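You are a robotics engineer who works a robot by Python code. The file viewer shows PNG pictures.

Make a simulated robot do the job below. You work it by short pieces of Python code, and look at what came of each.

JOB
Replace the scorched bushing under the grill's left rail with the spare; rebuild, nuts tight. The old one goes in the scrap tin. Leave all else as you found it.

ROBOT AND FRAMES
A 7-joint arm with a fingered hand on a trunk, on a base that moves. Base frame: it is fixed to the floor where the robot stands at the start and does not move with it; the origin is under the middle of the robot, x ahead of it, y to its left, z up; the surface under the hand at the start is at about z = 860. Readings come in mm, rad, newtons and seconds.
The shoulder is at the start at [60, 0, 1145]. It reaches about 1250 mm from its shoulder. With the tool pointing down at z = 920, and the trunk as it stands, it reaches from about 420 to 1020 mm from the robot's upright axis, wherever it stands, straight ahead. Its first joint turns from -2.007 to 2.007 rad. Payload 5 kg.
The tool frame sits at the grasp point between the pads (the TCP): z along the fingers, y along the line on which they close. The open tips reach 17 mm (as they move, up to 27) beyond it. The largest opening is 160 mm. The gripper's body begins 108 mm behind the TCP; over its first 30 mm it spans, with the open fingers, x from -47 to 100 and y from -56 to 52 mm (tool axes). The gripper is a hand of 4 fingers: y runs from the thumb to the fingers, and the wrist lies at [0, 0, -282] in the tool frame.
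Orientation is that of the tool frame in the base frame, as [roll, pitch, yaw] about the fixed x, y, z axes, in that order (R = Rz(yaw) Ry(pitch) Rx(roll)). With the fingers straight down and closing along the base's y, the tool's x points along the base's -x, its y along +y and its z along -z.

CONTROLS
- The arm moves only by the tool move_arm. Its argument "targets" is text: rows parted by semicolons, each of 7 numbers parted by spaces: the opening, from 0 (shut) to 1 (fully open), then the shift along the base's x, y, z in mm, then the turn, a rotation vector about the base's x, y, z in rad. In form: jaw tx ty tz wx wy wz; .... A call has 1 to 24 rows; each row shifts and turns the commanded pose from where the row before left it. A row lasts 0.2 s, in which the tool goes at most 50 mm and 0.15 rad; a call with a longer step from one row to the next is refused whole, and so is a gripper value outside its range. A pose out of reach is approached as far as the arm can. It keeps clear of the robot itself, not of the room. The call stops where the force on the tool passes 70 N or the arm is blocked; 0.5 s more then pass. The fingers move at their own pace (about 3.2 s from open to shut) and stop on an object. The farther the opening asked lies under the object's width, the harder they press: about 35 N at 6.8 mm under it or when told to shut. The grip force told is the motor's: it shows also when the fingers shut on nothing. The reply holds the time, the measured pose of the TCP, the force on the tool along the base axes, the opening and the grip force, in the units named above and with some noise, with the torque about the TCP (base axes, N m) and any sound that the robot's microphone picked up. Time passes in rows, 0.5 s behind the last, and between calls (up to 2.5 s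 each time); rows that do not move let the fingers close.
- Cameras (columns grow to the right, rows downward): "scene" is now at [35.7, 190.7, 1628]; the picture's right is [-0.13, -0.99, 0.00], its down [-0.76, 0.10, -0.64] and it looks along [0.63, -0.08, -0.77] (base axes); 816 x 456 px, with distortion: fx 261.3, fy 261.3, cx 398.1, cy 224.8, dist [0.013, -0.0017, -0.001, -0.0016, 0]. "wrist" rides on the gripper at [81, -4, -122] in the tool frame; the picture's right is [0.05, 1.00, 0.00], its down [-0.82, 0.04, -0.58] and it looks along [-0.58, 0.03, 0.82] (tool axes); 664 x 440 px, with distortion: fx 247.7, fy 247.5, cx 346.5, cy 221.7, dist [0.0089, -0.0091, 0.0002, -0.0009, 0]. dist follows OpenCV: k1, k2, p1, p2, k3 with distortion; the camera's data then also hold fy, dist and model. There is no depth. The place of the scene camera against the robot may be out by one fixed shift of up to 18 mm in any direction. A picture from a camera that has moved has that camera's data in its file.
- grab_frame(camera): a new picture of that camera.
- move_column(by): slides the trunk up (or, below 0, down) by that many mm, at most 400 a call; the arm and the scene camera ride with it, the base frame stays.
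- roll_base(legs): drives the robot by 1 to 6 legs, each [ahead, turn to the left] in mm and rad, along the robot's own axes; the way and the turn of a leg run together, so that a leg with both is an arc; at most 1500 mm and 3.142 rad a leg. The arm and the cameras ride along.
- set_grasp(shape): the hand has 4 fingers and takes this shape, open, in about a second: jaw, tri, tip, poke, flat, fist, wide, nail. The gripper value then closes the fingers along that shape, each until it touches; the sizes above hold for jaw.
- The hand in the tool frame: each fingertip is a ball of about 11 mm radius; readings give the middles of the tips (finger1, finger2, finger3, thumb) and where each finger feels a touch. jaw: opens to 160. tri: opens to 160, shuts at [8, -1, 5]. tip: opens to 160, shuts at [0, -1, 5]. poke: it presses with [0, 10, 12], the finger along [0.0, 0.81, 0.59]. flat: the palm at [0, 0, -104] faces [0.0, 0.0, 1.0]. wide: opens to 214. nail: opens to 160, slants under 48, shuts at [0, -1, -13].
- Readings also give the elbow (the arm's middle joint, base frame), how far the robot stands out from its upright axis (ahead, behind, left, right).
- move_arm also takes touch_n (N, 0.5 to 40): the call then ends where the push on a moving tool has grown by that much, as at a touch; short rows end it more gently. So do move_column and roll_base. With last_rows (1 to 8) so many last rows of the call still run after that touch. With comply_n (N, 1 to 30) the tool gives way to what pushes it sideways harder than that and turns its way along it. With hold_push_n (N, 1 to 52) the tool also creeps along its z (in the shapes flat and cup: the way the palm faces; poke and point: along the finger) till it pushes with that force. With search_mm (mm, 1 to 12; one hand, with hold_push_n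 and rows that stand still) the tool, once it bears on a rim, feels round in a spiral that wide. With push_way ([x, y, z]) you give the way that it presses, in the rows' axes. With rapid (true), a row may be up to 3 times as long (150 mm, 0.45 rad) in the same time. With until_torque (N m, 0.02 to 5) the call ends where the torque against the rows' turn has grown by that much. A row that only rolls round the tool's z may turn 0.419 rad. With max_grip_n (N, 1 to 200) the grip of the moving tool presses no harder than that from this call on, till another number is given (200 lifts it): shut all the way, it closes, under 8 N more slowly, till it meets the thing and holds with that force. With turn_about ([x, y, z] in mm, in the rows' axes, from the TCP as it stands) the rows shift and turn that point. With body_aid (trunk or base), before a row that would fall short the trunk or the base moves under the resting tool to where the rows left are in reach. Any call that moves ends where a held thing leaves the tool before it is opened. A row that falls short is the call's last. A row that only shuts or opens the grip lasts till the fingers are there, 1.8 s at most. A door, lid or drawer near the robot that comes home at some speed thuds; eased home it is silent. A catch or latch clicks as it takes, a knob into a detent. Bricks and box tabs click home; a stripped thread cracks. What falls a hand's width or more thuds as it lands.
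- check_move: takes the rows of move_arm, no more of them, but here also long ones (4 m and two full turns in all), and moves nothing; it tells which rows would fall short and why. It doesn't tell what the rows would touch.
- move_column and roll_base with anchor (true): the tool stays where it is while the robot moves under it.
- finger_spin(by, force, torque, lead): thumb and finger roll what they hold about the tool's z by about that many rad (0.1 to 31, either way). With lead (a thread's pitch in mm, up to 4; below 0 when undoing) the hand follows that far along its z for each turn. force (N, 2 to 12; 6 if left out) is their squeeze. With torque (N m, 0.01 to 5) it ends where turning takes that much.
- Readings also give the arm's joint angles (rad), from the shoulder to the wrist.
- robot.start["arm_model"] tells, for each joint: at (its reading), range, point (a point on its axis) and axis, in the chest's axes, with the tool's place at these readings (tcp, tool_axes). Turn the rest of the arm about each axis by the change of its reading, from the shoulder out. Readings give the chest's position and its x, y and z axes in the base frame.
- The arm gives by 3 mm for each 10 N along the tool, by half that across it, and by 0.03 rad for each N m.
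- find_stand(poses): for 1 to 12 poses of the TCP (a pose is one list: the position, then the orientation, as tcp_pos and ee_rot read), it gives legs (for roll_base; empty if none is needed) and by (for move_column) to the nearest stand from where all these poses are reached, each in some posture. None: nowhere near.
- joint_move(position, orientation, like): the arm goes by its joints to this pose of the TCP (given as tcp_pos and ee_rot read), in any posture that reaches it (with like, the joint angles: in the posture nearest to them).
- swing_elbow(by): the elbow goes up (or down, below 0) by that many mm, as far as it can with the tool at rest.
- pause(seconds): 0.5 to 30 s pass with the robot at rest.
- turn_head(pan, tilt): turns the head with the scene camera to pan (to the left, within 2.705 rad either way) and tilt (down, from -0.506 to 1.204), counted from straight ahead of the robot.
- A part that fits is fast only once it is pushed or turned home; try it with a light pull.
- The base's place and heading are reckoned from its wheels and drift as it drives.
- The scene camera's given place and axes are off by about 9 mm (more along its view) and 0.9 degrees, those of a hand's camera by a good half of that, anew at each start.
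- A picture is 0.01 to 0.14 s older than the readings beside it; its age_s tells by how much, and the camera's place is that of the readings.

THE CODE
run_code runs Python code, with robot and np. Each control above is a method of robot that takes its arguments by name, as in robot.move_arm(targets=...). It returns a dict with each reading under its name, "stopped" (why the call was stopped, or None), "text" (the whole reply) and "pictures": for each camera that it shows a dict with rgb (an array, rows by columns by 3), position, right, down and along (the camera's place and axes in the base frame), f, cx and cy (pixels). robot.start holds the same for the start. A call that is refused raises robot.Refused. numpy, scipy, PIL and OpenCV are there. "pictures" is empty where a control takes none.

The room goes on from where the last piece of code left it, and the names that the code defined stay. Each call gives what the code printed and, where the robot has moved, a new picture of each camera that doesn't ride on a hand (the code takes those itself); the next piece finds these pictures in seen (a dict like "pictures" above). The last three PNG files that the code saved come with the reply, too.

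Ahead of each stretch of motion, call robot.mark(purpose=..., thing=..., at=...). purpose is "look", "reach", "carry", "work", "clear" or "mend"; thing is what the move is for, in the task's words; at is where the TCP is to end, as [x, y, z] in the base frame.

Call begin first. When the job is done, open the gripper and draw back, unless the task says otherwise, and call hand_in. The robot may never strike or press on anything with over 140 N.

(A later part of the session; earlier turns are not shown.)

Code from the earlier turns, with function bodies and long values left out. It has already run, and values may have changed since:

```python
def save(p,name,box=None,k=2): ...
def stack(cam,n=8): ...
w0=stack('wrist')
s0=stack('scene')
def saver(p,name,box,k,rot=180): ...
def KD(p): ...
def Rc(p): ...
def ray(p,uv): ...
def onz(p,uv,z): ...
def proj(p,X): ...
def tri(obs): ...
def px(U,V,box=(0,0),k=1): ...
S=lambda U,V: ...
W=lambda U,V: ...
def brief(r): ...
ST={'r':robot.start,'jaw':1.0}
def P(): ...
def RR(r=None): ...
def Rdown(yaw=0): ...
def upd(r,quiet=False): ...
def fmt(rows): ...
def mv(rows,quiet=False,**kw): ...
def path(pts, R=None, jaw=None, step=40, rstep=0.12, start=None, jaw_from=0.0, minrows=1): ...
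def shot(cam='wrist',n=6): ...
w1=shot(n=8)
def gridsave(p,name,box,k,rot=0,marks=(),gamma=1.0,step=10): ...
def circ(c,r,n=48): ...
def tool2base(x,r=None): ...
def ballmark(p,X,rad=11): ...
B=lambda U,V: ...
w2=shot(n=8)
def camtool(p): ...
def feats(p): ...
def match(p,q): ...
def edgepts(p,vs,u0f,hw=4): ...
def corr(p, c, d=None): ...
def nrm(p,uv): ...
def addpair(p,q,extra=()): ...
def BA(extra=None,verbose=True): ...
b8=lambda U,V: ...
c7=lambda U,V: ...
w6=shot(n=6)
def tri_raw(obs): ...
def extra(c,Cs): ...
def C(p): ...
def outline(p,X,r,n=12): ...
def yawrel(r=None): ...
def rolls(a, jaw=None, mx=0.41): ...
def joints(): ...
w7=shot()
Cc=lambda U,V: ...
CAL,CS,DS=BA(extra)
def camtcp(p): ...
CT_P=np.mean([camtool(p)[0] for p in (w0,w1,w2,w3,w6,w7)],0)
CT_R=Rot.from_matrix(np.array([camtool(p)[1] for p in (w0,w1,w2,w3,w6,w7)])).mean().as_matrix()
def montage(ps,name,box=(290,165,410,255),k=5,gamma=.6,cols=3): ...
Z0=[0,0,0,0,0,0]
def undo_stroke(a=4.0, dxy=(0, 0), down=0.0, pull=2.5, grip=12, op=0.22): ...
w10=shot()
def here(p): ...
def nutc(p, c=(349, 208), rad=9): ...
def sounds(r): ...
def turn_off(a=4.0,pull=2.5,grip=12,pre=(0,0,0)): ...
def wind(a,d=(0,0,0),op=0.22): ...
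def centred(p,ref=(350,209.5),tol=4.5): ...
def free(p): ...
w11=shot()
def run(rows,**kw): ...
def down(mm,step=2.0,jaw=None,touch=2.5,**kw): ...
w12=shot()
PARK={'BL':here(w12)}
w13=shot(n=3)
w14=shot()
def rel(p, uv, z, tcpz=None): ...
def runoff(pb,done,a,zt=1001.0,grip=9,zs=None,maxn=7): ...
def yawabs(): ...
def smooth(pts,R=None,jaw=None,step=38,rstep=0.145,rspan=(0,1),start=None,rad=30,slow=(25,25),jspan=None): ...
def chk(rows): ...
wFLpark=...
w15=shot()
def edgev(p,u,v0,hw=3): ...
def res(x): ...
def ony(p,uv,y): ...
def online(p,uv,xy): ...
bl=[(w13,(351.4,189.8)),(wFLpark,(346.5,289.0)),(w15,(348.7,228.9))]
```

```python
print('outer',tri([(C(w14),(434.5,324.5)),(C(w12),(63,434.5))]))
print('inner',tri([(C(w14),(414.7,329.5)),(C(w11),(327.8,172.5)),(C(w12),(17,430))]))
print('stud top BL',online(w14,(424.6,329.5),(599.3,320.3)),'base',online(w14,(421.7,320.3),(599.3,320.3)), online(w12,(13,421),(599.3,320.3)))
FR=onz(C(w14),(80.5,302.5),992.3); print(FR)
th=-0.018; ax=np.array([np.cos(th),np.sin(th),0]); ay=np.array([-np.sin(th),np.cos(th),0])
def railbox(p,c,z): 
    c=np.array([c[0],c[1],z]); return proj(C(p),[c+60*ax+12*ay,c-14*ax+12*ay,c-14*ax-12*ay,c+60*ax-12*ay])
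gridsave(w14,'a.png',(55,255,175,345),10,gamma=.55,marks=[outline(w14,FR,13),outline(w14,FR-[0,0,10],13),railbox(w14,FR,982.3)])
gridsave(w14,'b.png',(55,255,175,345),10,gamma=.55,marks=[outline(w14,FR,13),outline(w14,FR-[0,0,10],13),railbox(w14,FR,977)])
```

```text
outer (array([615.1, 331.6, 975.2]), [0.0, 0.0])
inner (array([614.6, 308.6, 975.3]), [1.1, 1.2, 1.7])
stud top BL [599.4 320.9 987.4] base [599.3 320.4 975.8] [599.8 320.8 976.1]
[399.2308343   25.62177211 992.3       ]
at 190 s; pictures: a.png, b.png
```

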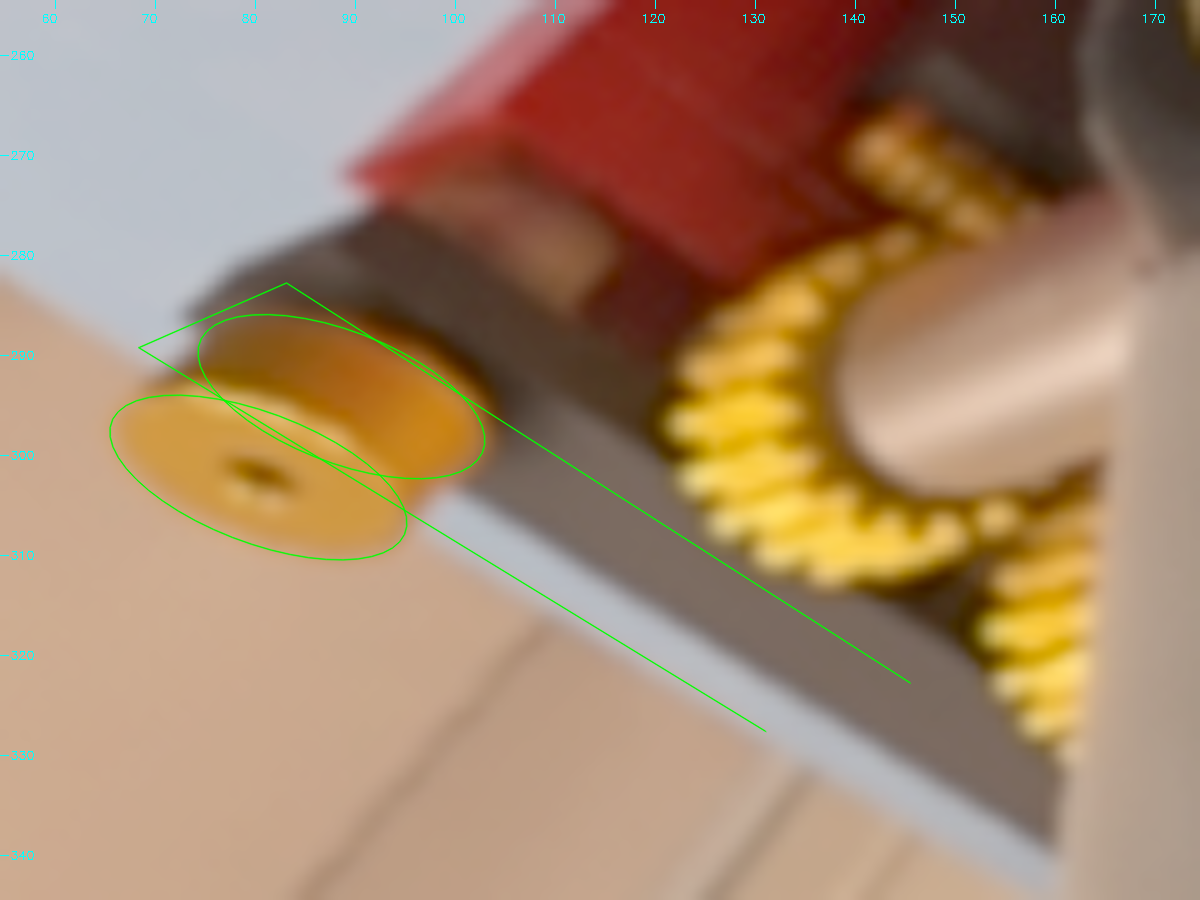

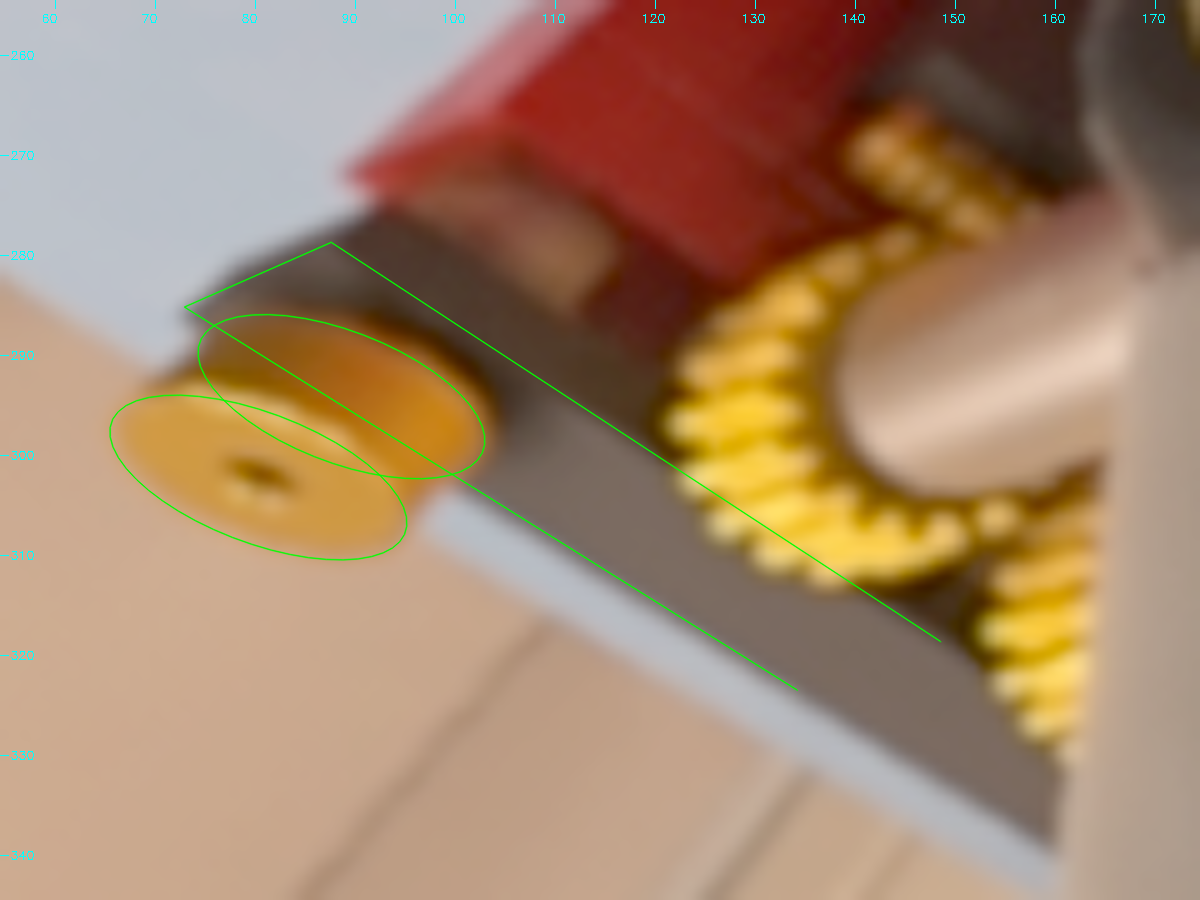

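```python
PARKN={'BL':np.array([560.7,452.8]),'FL':np.array([481.0,450.0])}
STUD={'FL':np.array([404.6,324.0]),'BL':np.array([599.3,320.3])}
robot.mark(purpose='reach',thing='left rail',at=[502,322,1004])
rows=smooth([[485,440,1025],[502,322,1025],[502,322,1004]],R=Rdown(-0.019),jaw=0.23,rad=45)
if chk(rows): run(rows)
w16=shot(); print(here(w16)); save(w16,'w.png')
hz=here(w16)
ft=np.array(ST['r']['fingertips'])
gridsave(w16,'a.png',(270,90,430,280),6,gamma=.7,marks=[proj(C(w16),[tool2base([0,y,hz[2]-965]) for y in(-60,40)]),proj(C(w16),[tool2base([x,0,hz[2]-978]) for x in(-60,60)])])
```

```text
7 rows: every row is in reach
stopped=None | time=191.8 | tcp_pos=[501.5, 322.5, 1006.8] | ee_rot=[-3.141, 0.0, 3.118] | contact_force=[-0.8, -0.3, -0.3] | moment=[0.01, 0.02, -0.02] | finger_gap=37.6 | finger_force=0.0
    fingertips: [[29.9, 122.6, -12.6], [-0.6, 28.7, 5.9], [-30.3, 123.5, -14.0], [-0.7, -31.5, 3.6]] ; joints allow a turn about the tool's z of: [4.887, -3.142]
[ 501.2  322.2 1006.2]
at 192 s; pictures: scene, w.png, a.png
```

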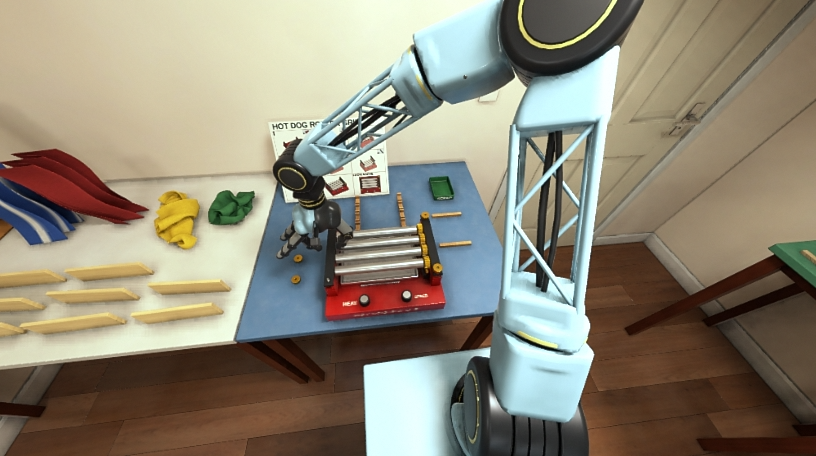

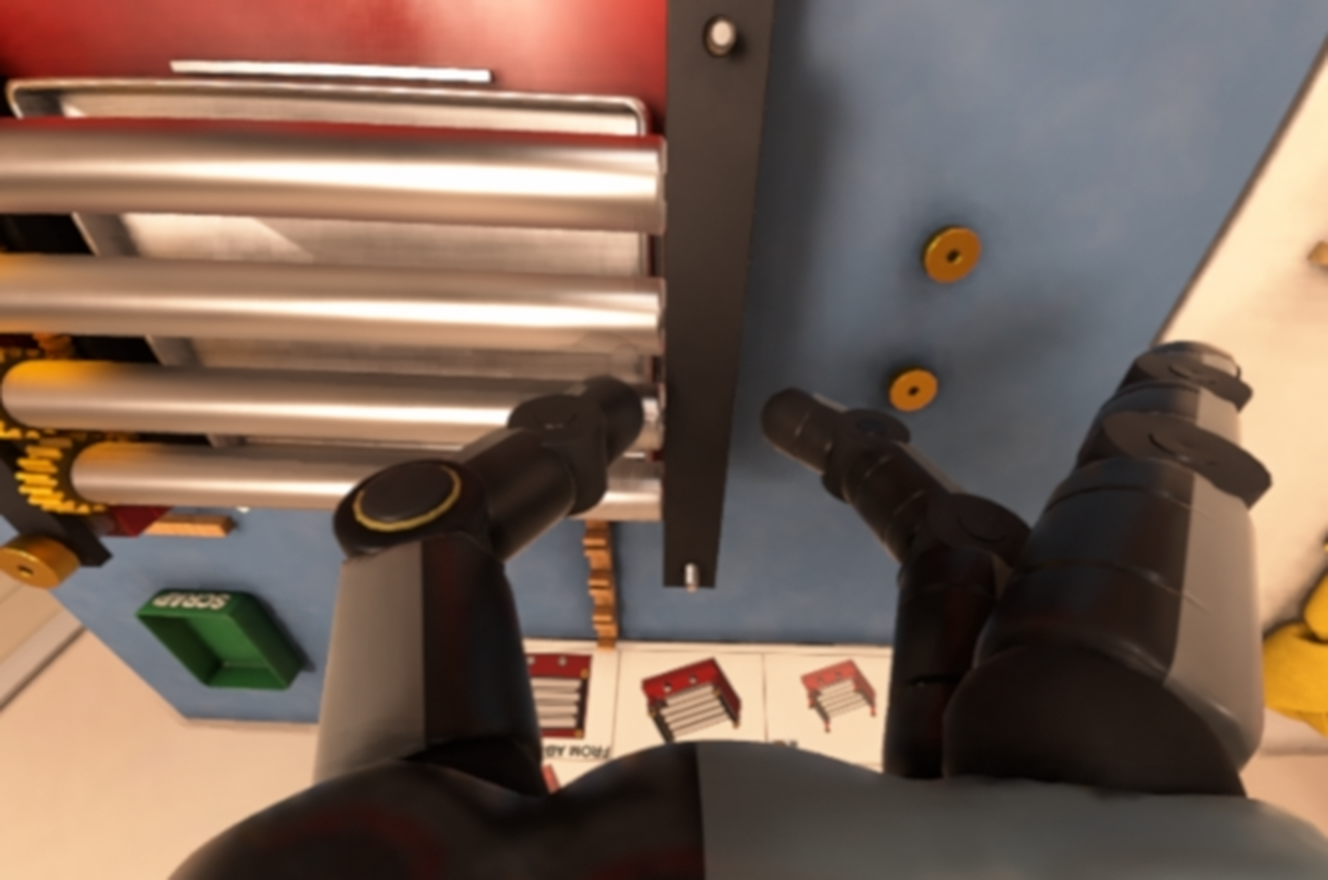

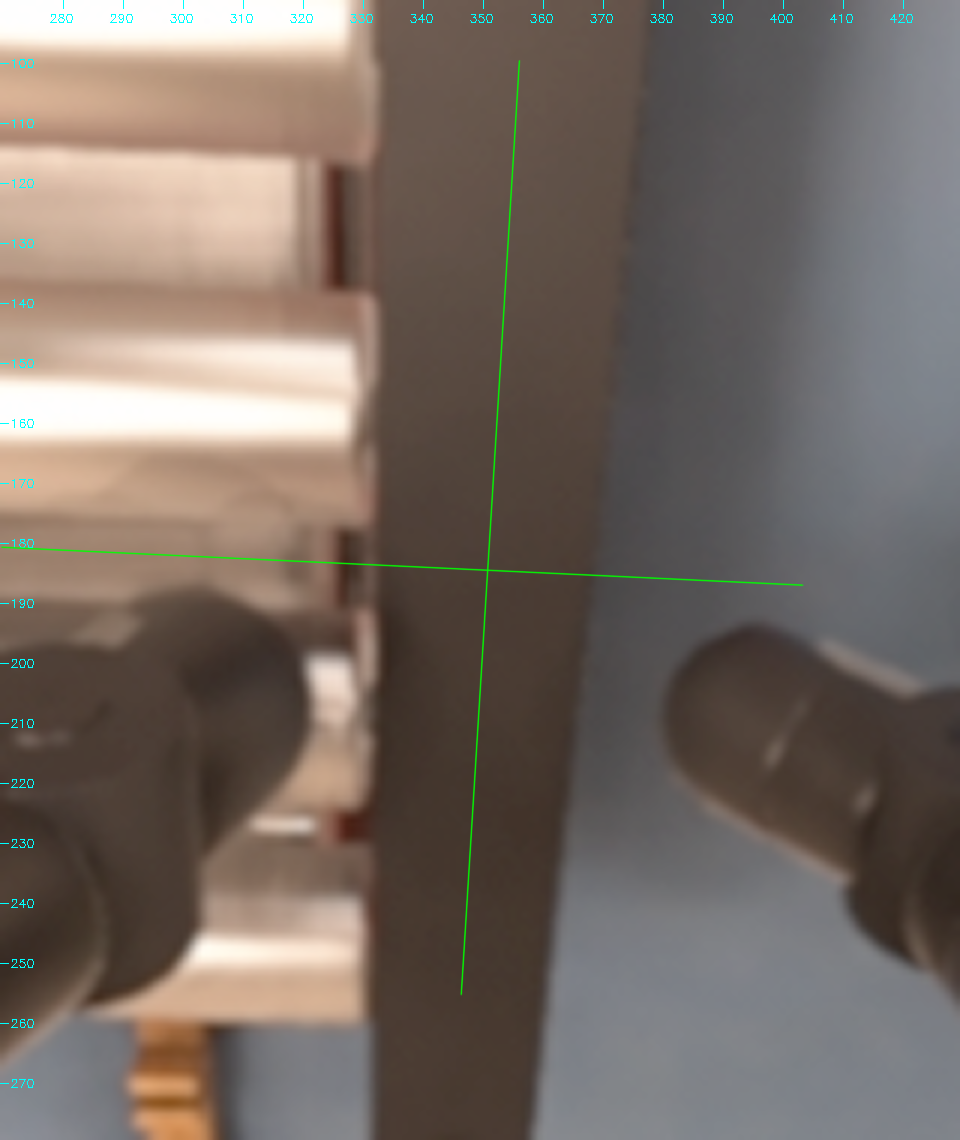

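```python
robot.mark(purpose='reach',thing='left rail',at=[502,322,983])
mv([[0.22,0.4,-0.3,-8,-0.04,0,0],[0.22,0,0,-6,0,0,0]]+[[0.22,0,0,-2,0,0,0]]*7,touch_n=3)
w17=shot(); print(here(w17)); gridsave(w17,'a.png',(280,150,420,260),8,gamma=.6)
```

```text
stopped=stopped in row 9: the force on the tool changed by as much as was asked; the commanded pose now lies on the row's line, as far along as the tool got | time=194.6 | tcp_pos=[503.6, 323.0, 979.3] | ee_rot=[-3.098, 0.005, 3.118] | contact_force=[0.5, 0.8, 2.6] | moment=[-0.07, 0.02, -0.01] | finger_gap=34.4 | finger_force=0.0
    fingertips: [[29.7, 125.6, -15.0], [0.3, 28.7, 6.2], [-30.7, 124.8, -14.9], [0.2, -29.7, 3.9]] ; touch: [-, -, -, [0.2, -29.9, 8.3]] ; joints allow a turn about the tool's z of: [4.887, -3.142]
[502.6 323.4 979.2]
at 195 s; pictures: scene, a.png
```

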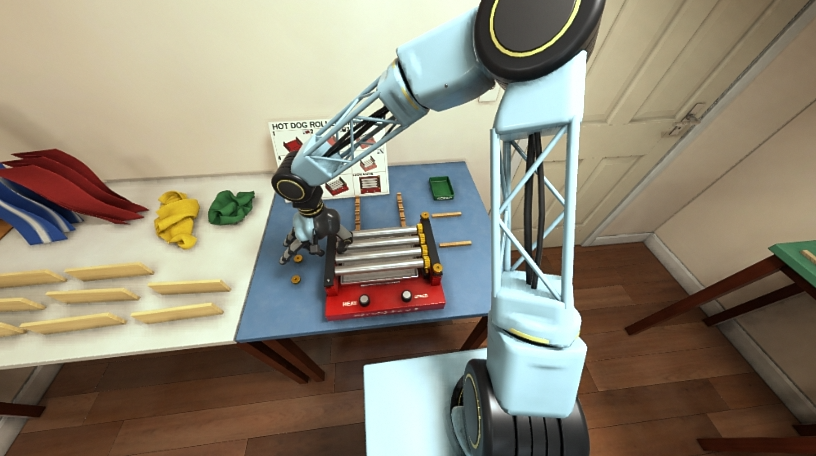

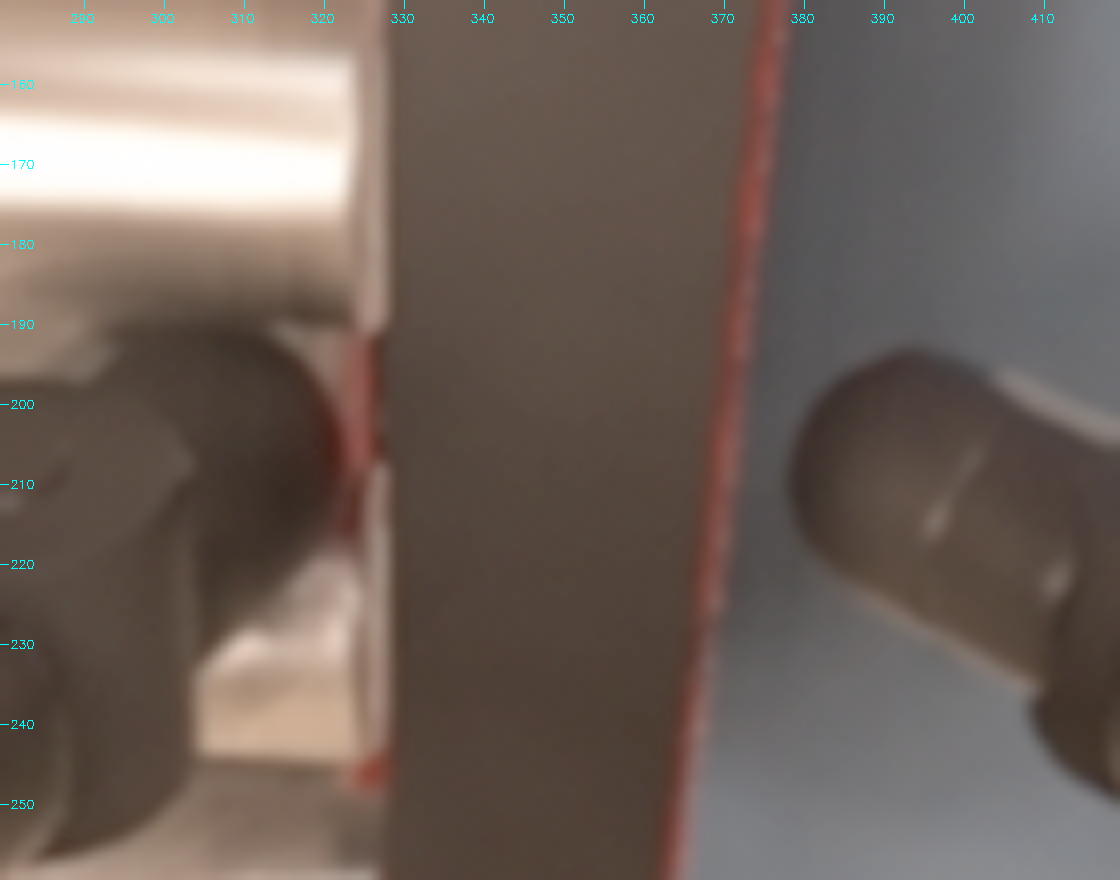

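```python
robot.mark(purpose='carry',thing='left rail',at=[502,322,1010])
r0=mv([[0.22,0,-0.6,1.3,0.03,0,0],[0,*Z0],[0,*Z0],[0,*Z0]],max_grip_n=20)
gL=shot(n=4); print(here(gL))
r=mv([[0,0,0,2.5,0,0,0]]*6+[[0,0,0,6,0,0,0]]*2,touch_n=6)
w18=shot(); print(here(w18)); save(w18,'w.png'); save(gL,'a.png')
```

```text
stopped=None | time=196.6 | tcp_pos=[503.0, 323.7, 980.5] | ee_rot=[-3.127, 0.0, 3.118] | contact_force=[-0.7, -1.4, 1.4] | moment=[-0.04, 0.03, -0.02] | finger_gap=20.7 | finger_force=20.1
    mean force: [-0.45, -2.21, 1.46] ; fingertips: [[30.6, 104.8, -0.7], [0.0, 19.4, 6.2], [-29.8, 105.1, 0.2], [0.0, -23.1, 4.3]] ; touch: [-, [0.4, 12.2, 5.9], -, [0.2, -16.3, 5.0]] ; joints allow a turn about the tool's z of: [4.887, -3.142]
[501.75 322.1  980.15]
stopped=None | time=198.6 | tcp_pos=[501.8, 322.7, 1007.1] | ee_rot=[-3.131, 0.0, 3.117] | contact_force=[0.3, -0.1, -0.6] | moment=[0.01, 0.03, 0.01] | finger_gap=20.4 | finger_force=19.6
    fingertips: [[30.3, 95.3, 4.1], [0.0, 19.4, 6.2], [-30.1, 94.4, 3.9], [0.0, -23.1, 4.3]] ; touch: [-, [0.0, 12.3, 6.7], -, [0.6, -13.6, 4.2]] ; joints allow a turn about the tool's z of: [4.887, -3.142]
[ 501.5   322.7  1007.15]
at 199 s; pictures: scene, w.png, a.png
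```

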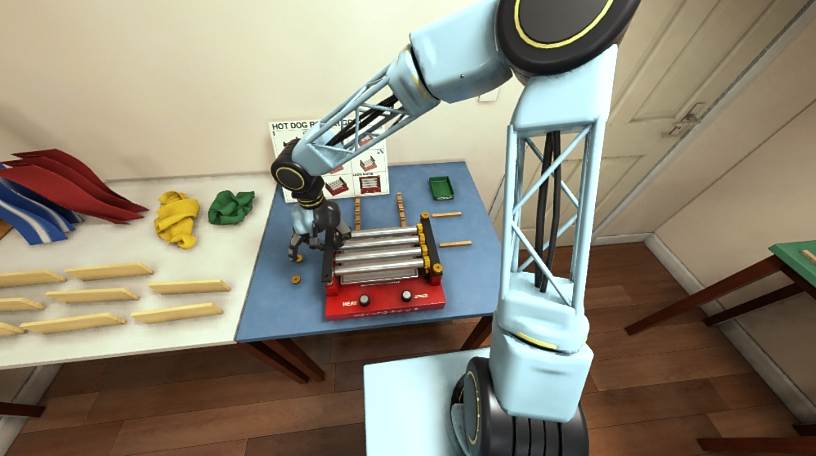

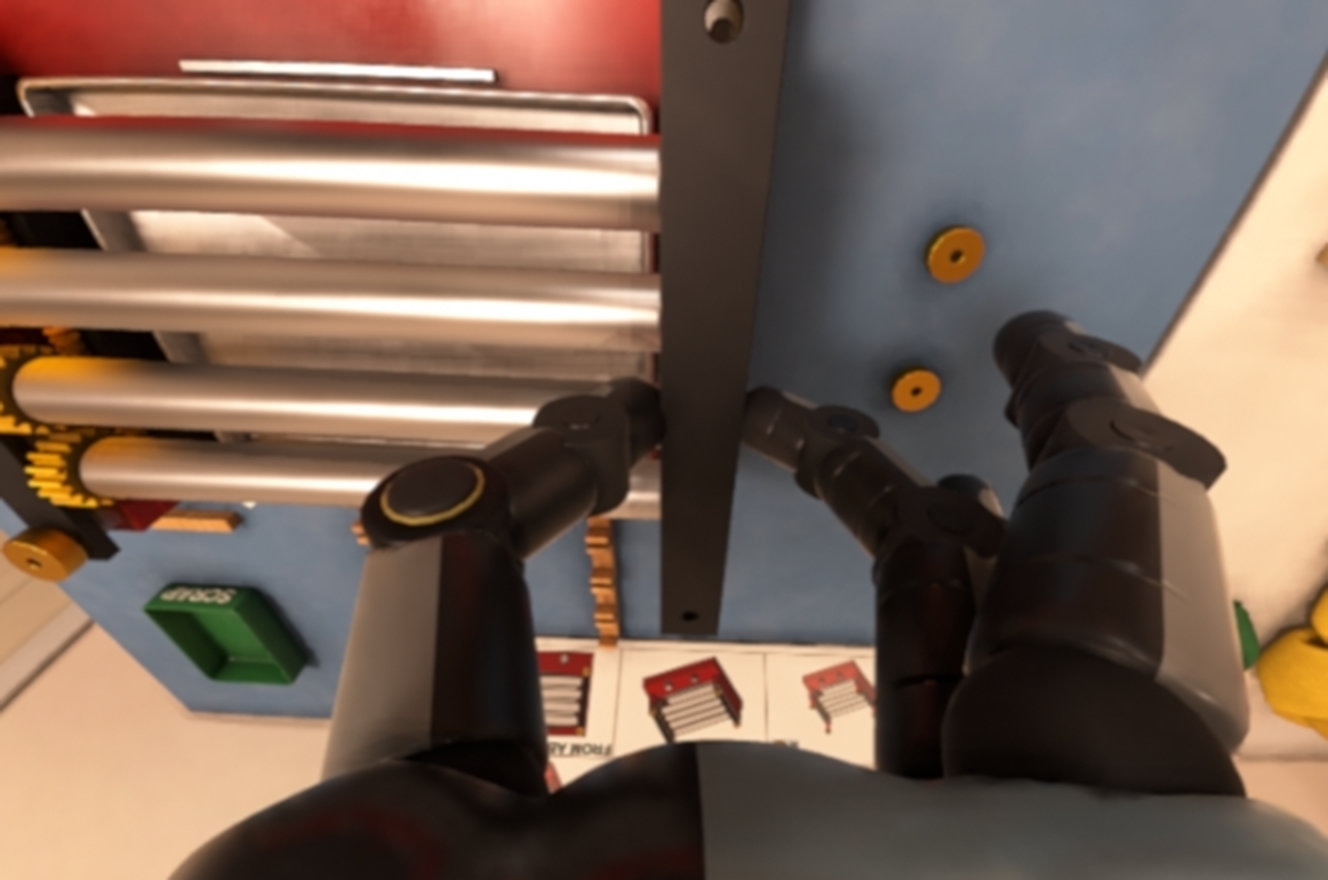

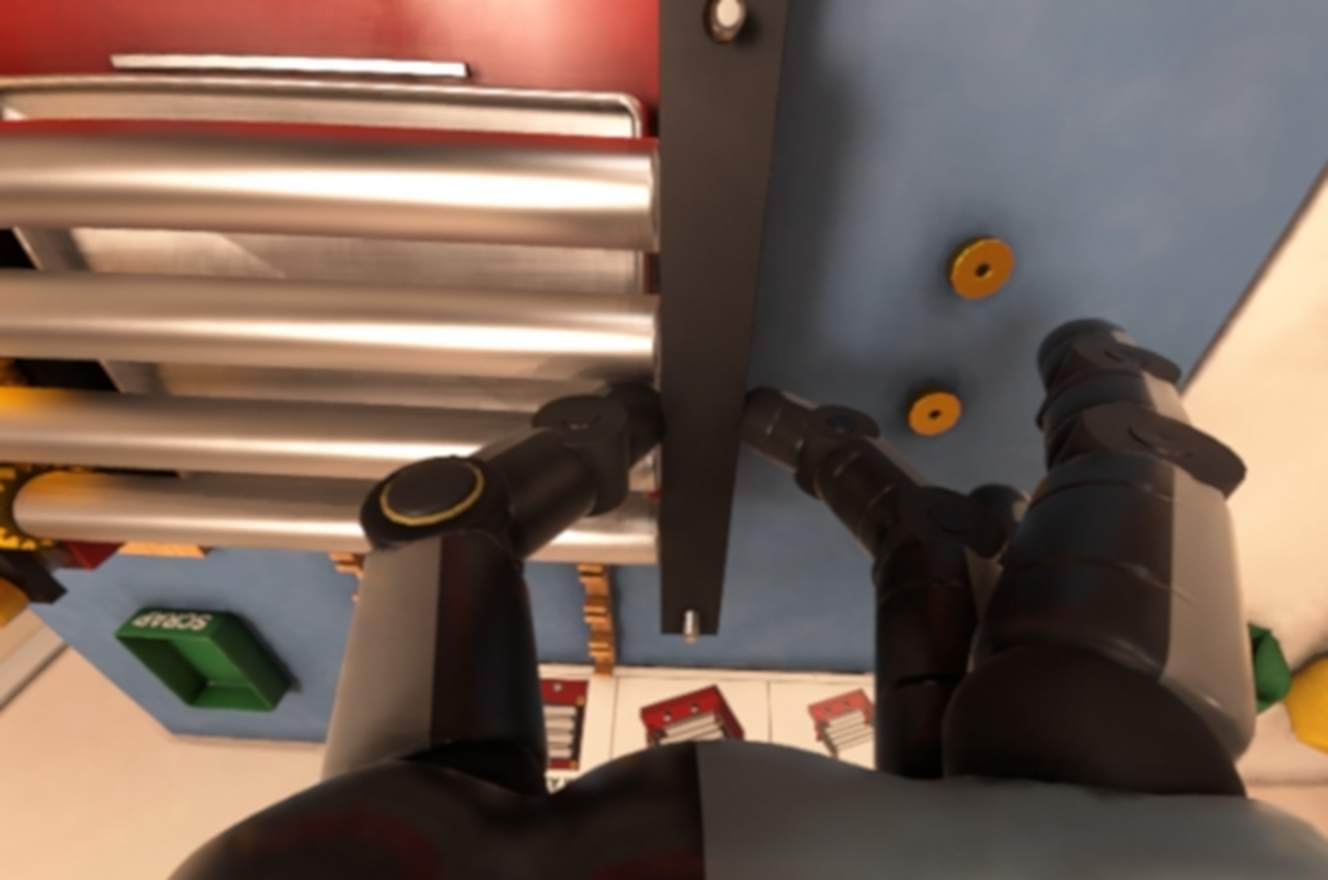

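```python
def toolpt(p,uv,xt):
    q=corr(p,CAL); o,d=ray(q,uv); M=Rc(p).T@CT_R.T; t=np.array(p['position'])-M@CT_P
    o=M.T@(o-t); d=M.T@d; return (o+d*(xt-o[0])/d[0]).round(0)
for n,uv,xt in [('thumb knuckle cap',(215,245),17),('its outer edge',(180,258),14),('its low edge',(225,227),14),('thumb distal cap',(290,209),14),('distal low',(290,196),14),('distal outer',(266,212),14),('thumb base outer',(161,390),14),('f2 distal cap',(424,211),10),('f2 knuckle',(476,257),11),('f2 knuckle outer',(502,262),11)]:
    print(n,toolpt(w18,uv,xt))
# poster plane from matched features
m=match(w0,w2); X=np.array([tri_raw([(C(w0),u),(C(w2),v)]) for u,v,_,_ in m]); X=X[(X[:,0]>800)&(X[:,1]>130)]
A=np.c_[np.ones(len(X)),X[:,1]-250,X[:,2]-860]; cf=np.linalg.lstsq(A,X[:,0],rcond=None)[0]; print('poster x=',cf,len(X))
print('poster foot',onz(C(w7),(516.5,224),860),onz(C(w0),(274.5,242),861))
print('far strip',[onz(C(w7),uv,872).round(1) for uv in [(386.9,324.2),(394,324.4),(379.2,354.3),(385.6,354.6)]])
print('near strip',[onz(C(w0),uv,872).round(1) for uv in [(58,75),(60,83.5),(105,76.5),(108.5,85.5)]], [onz(s0,S(*a),872).round(1) for a in[(946,724),(1106,711),(910,577),(1054,566)]])
print('grill back right',onz(C(w10),(0,0),900).shape)
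gridsave(w16,'a.png',(0,200,200,360),6,gamma=.7); gridsave(w10,'b.png',(300,240,460,380),8,gamma=.7)
```

```text
thumb knuckle cap [ 17. -55. -53.]
its outer edge [ 14. -67. -58.]
its low edge [ 14. -58. -37.]
thumb distal cap [ 14. -32. -20.]
distal low [ 14. -34.  -6.]
distal outer [ 14. -43. -23.]
thumb base outer [  14.  -47. -103.]
f2 distal cap [10. 42. -9.]
f2 knuckle [ 11.  55. -47.]
f2 knuckle outer [ 11.  66. -50.]
poster x= [8.36636677e+02 1.48098559e-02 5.23378405e-01] 36
poster foot [840.66922995 209.26782802 860.        ] [840.31629328 115.32844112 861.        ]
far strip [array([687.3, -28.4, 872. ]), array([701. , -28.5, 872. ]), array([ 686.3, -145. ,  872. ]), array([ 700.5, -145.6,  872. ])]
near strip [array([ 549.6, -140.4,  872. ]), array([ 560.2, -143.6,  872. ]), array([549.6, -75.3, 872. ]), array([560.5, -75.8, 872. ])] [array([550.4, -23.4, 872. ]), array([ 546.5, -139.3,  872. ]), array([690.9, -27.9, 872. ]), array([ 687.4, -142.1,  872. ])]
grill back right (3,)
at 199 s; pictures: a.png, b.png
```

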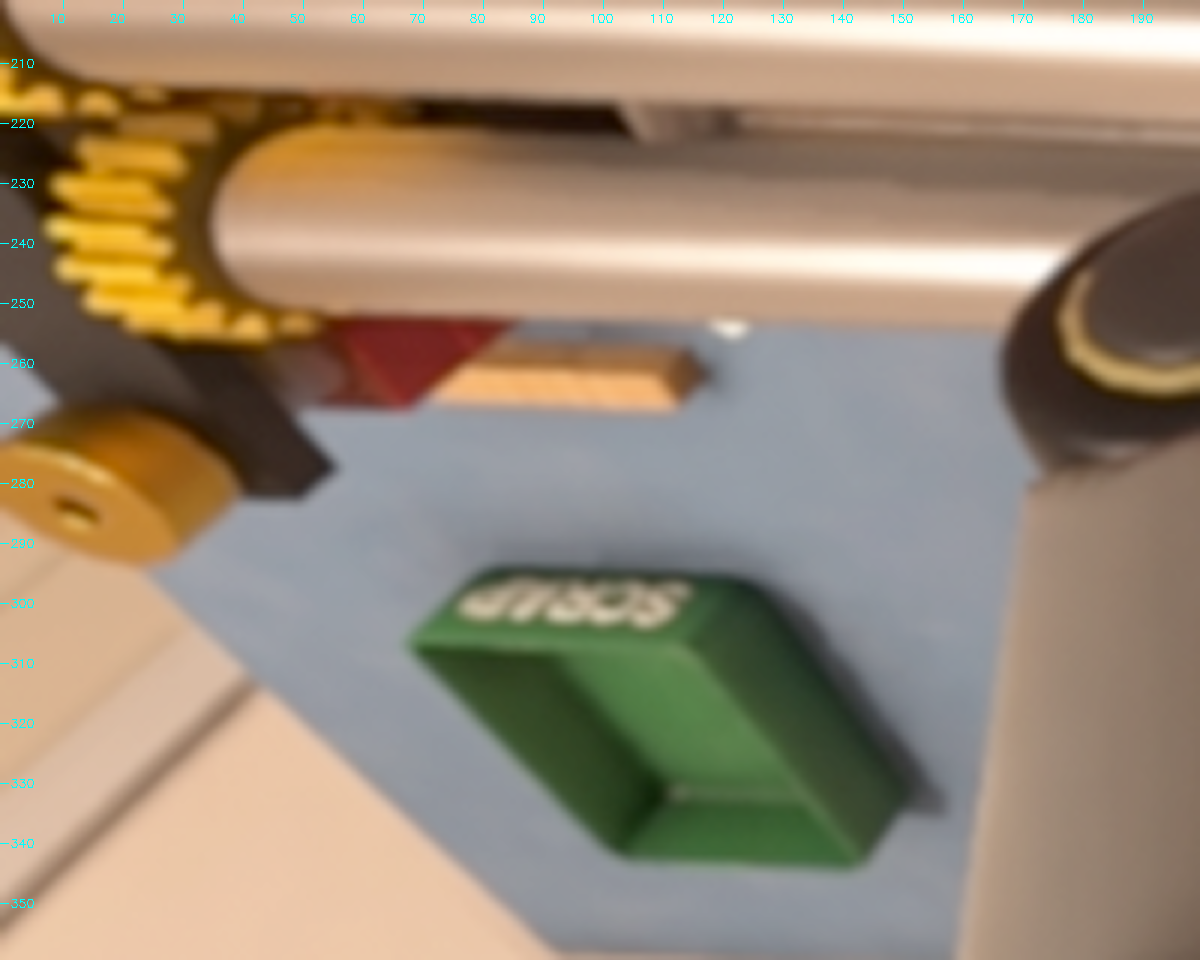

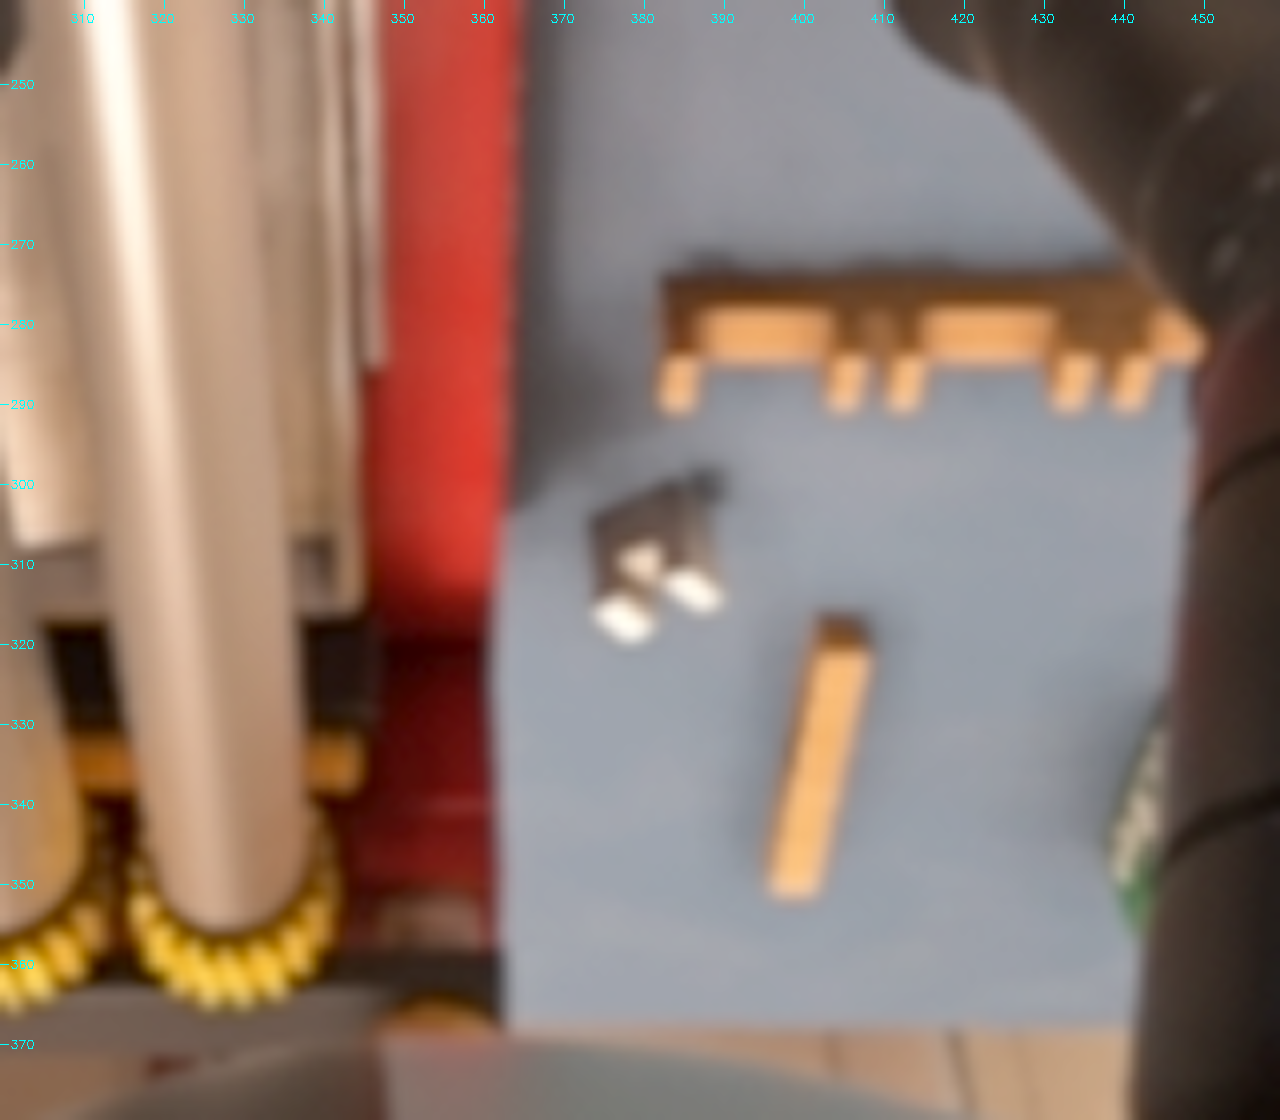

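```python
GRIP_L=dict(tcp=here(gL),R=RR(gL['r']),pic=gL)
robot.mark(purpose='carry',thing='left rail',at=[630,-62,884])
rows=smooth([[502,322,1045],[630,-62,1045],[630,-62,900]],R=-np.pi-0.005,rspan=(0.04,.80),rad=60,rstep=0.149,step=45)
if chk(rows):
    run(rows); joints(); w19=shot(n=4); print(here(w19)); save(w19,'w.png')
```

```text
26 rows: every row is in reach
stopped=None | time=204.0 | tcp_pos=[630.7, -62.2, 949.0] | ee_rot=[-3.133, 0.0, 0.003] | contact_force=[0.4, -0.5, -0.5] | moment=[0.0, 0.04, 0.0] | finger_gap=20.2 | finger_force=20.0
    fingertips: [[30.3, 95.3, 4.1], [0.0, 19.4, 6.2], [-30.1, 94.4, 3.9], [0.0, -23.1, 4.3]] ; touch: [-, [0.1, 11.6, 5.6], -, [-0.1, -14.2, 4.3]] ; joints allow a turn about the tool's z of: [2.443, -5.411]
stopped=None | time=204.9 | tcp_pos=[631.0, -62.4, 897.7] | ee_rot=[-3.132, 0.001, 0.003] | contact_force=[0.0, -0.3, -0.1] | moment=[-0.01, -0.02, 0.01] | finger_gap=20.2 | finger_force=19.7
    fingertips: [[30.3, 95.3, 4.1], [0.0, 19.4, 6.2], [-30.1, 94.4, 3.9], [0.0, -23.1, 4.3]] ; touch: [-, [-0.3, 11.8, 5.8], -, [-0.4, -14.6, 4.4]] ; joints allow a turn about the tool's z of: [2.443, -5.411]
   joints [0.37, 0.571, 0.311, 2.04, -0.291, 0.574, 1.71] elbow [351.0, -98.4, 1545.3] yaw -3.139
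[631.3  -61.95 897.7 ]
at 205 s; pictures: scene, w.png
```

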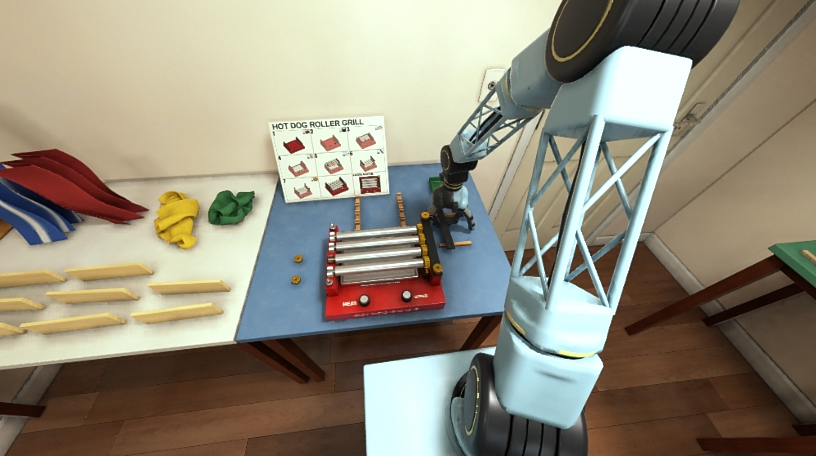

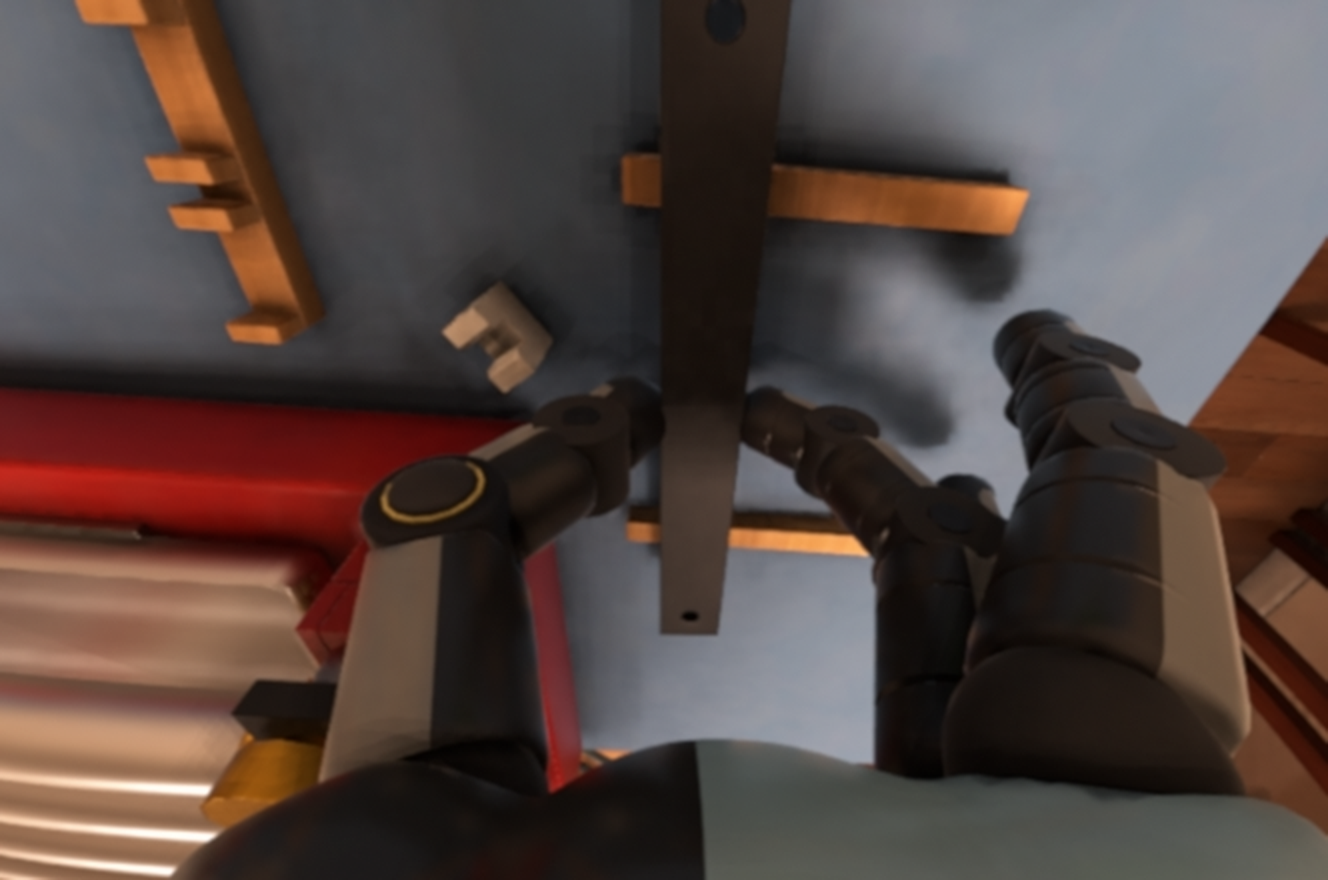

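```python
down(20,2.0,touch=2.5); w20=shot(n=6); print(here(w20)); PARK['railL']=here(w20); RAIL_L_PARK=w20
robot.mark(purpose='clear',thing='left rail',at=[631,-62,915])
mv([[0.22,*Z0],[0.22,0,0,6,0,0,0],[0.22,0,0,14,0,0,0],[0.22,0,0,20,0,0,0]],quiet=True)
w21=shot(n=6); print(here(w21)); save(w21,'w.png')
gridsave(w19,'a.png',(90,320,180,420),11,gamma=.5); gridsave(w20,'b.png',(195,125,285,215),12,gamma=.6)
```

```text
stopped=None | time=207.3 | tcp_pos=[629.8, -61.3, 880.3] | ee_rot=[-3.133, 0.0, 0.003] | contact_force=[0.7, 0.4, -0.6] | moment=[0.0, -0.01, 0.0] | finger_gap=20.2 | finger_force=20.0
    fingertips: [[30.3, 95.3, 4.1], [0.0, 19.4, 6.2], [-30.1, 94.4, 3.9], [0.0, -23.1, 4.3]] ; touch: [-, [0.5, 12.1, 5.9], -, [-0.1, -13.7, 3.5]] ; joints allow a turn about the tool's z of: [2.443, -5.411]
[630.  -60.9 880.8]
[629.15 -60.8  919.4 ]
at 209 s; pictures: scene, w.png, a.png, b.png
```

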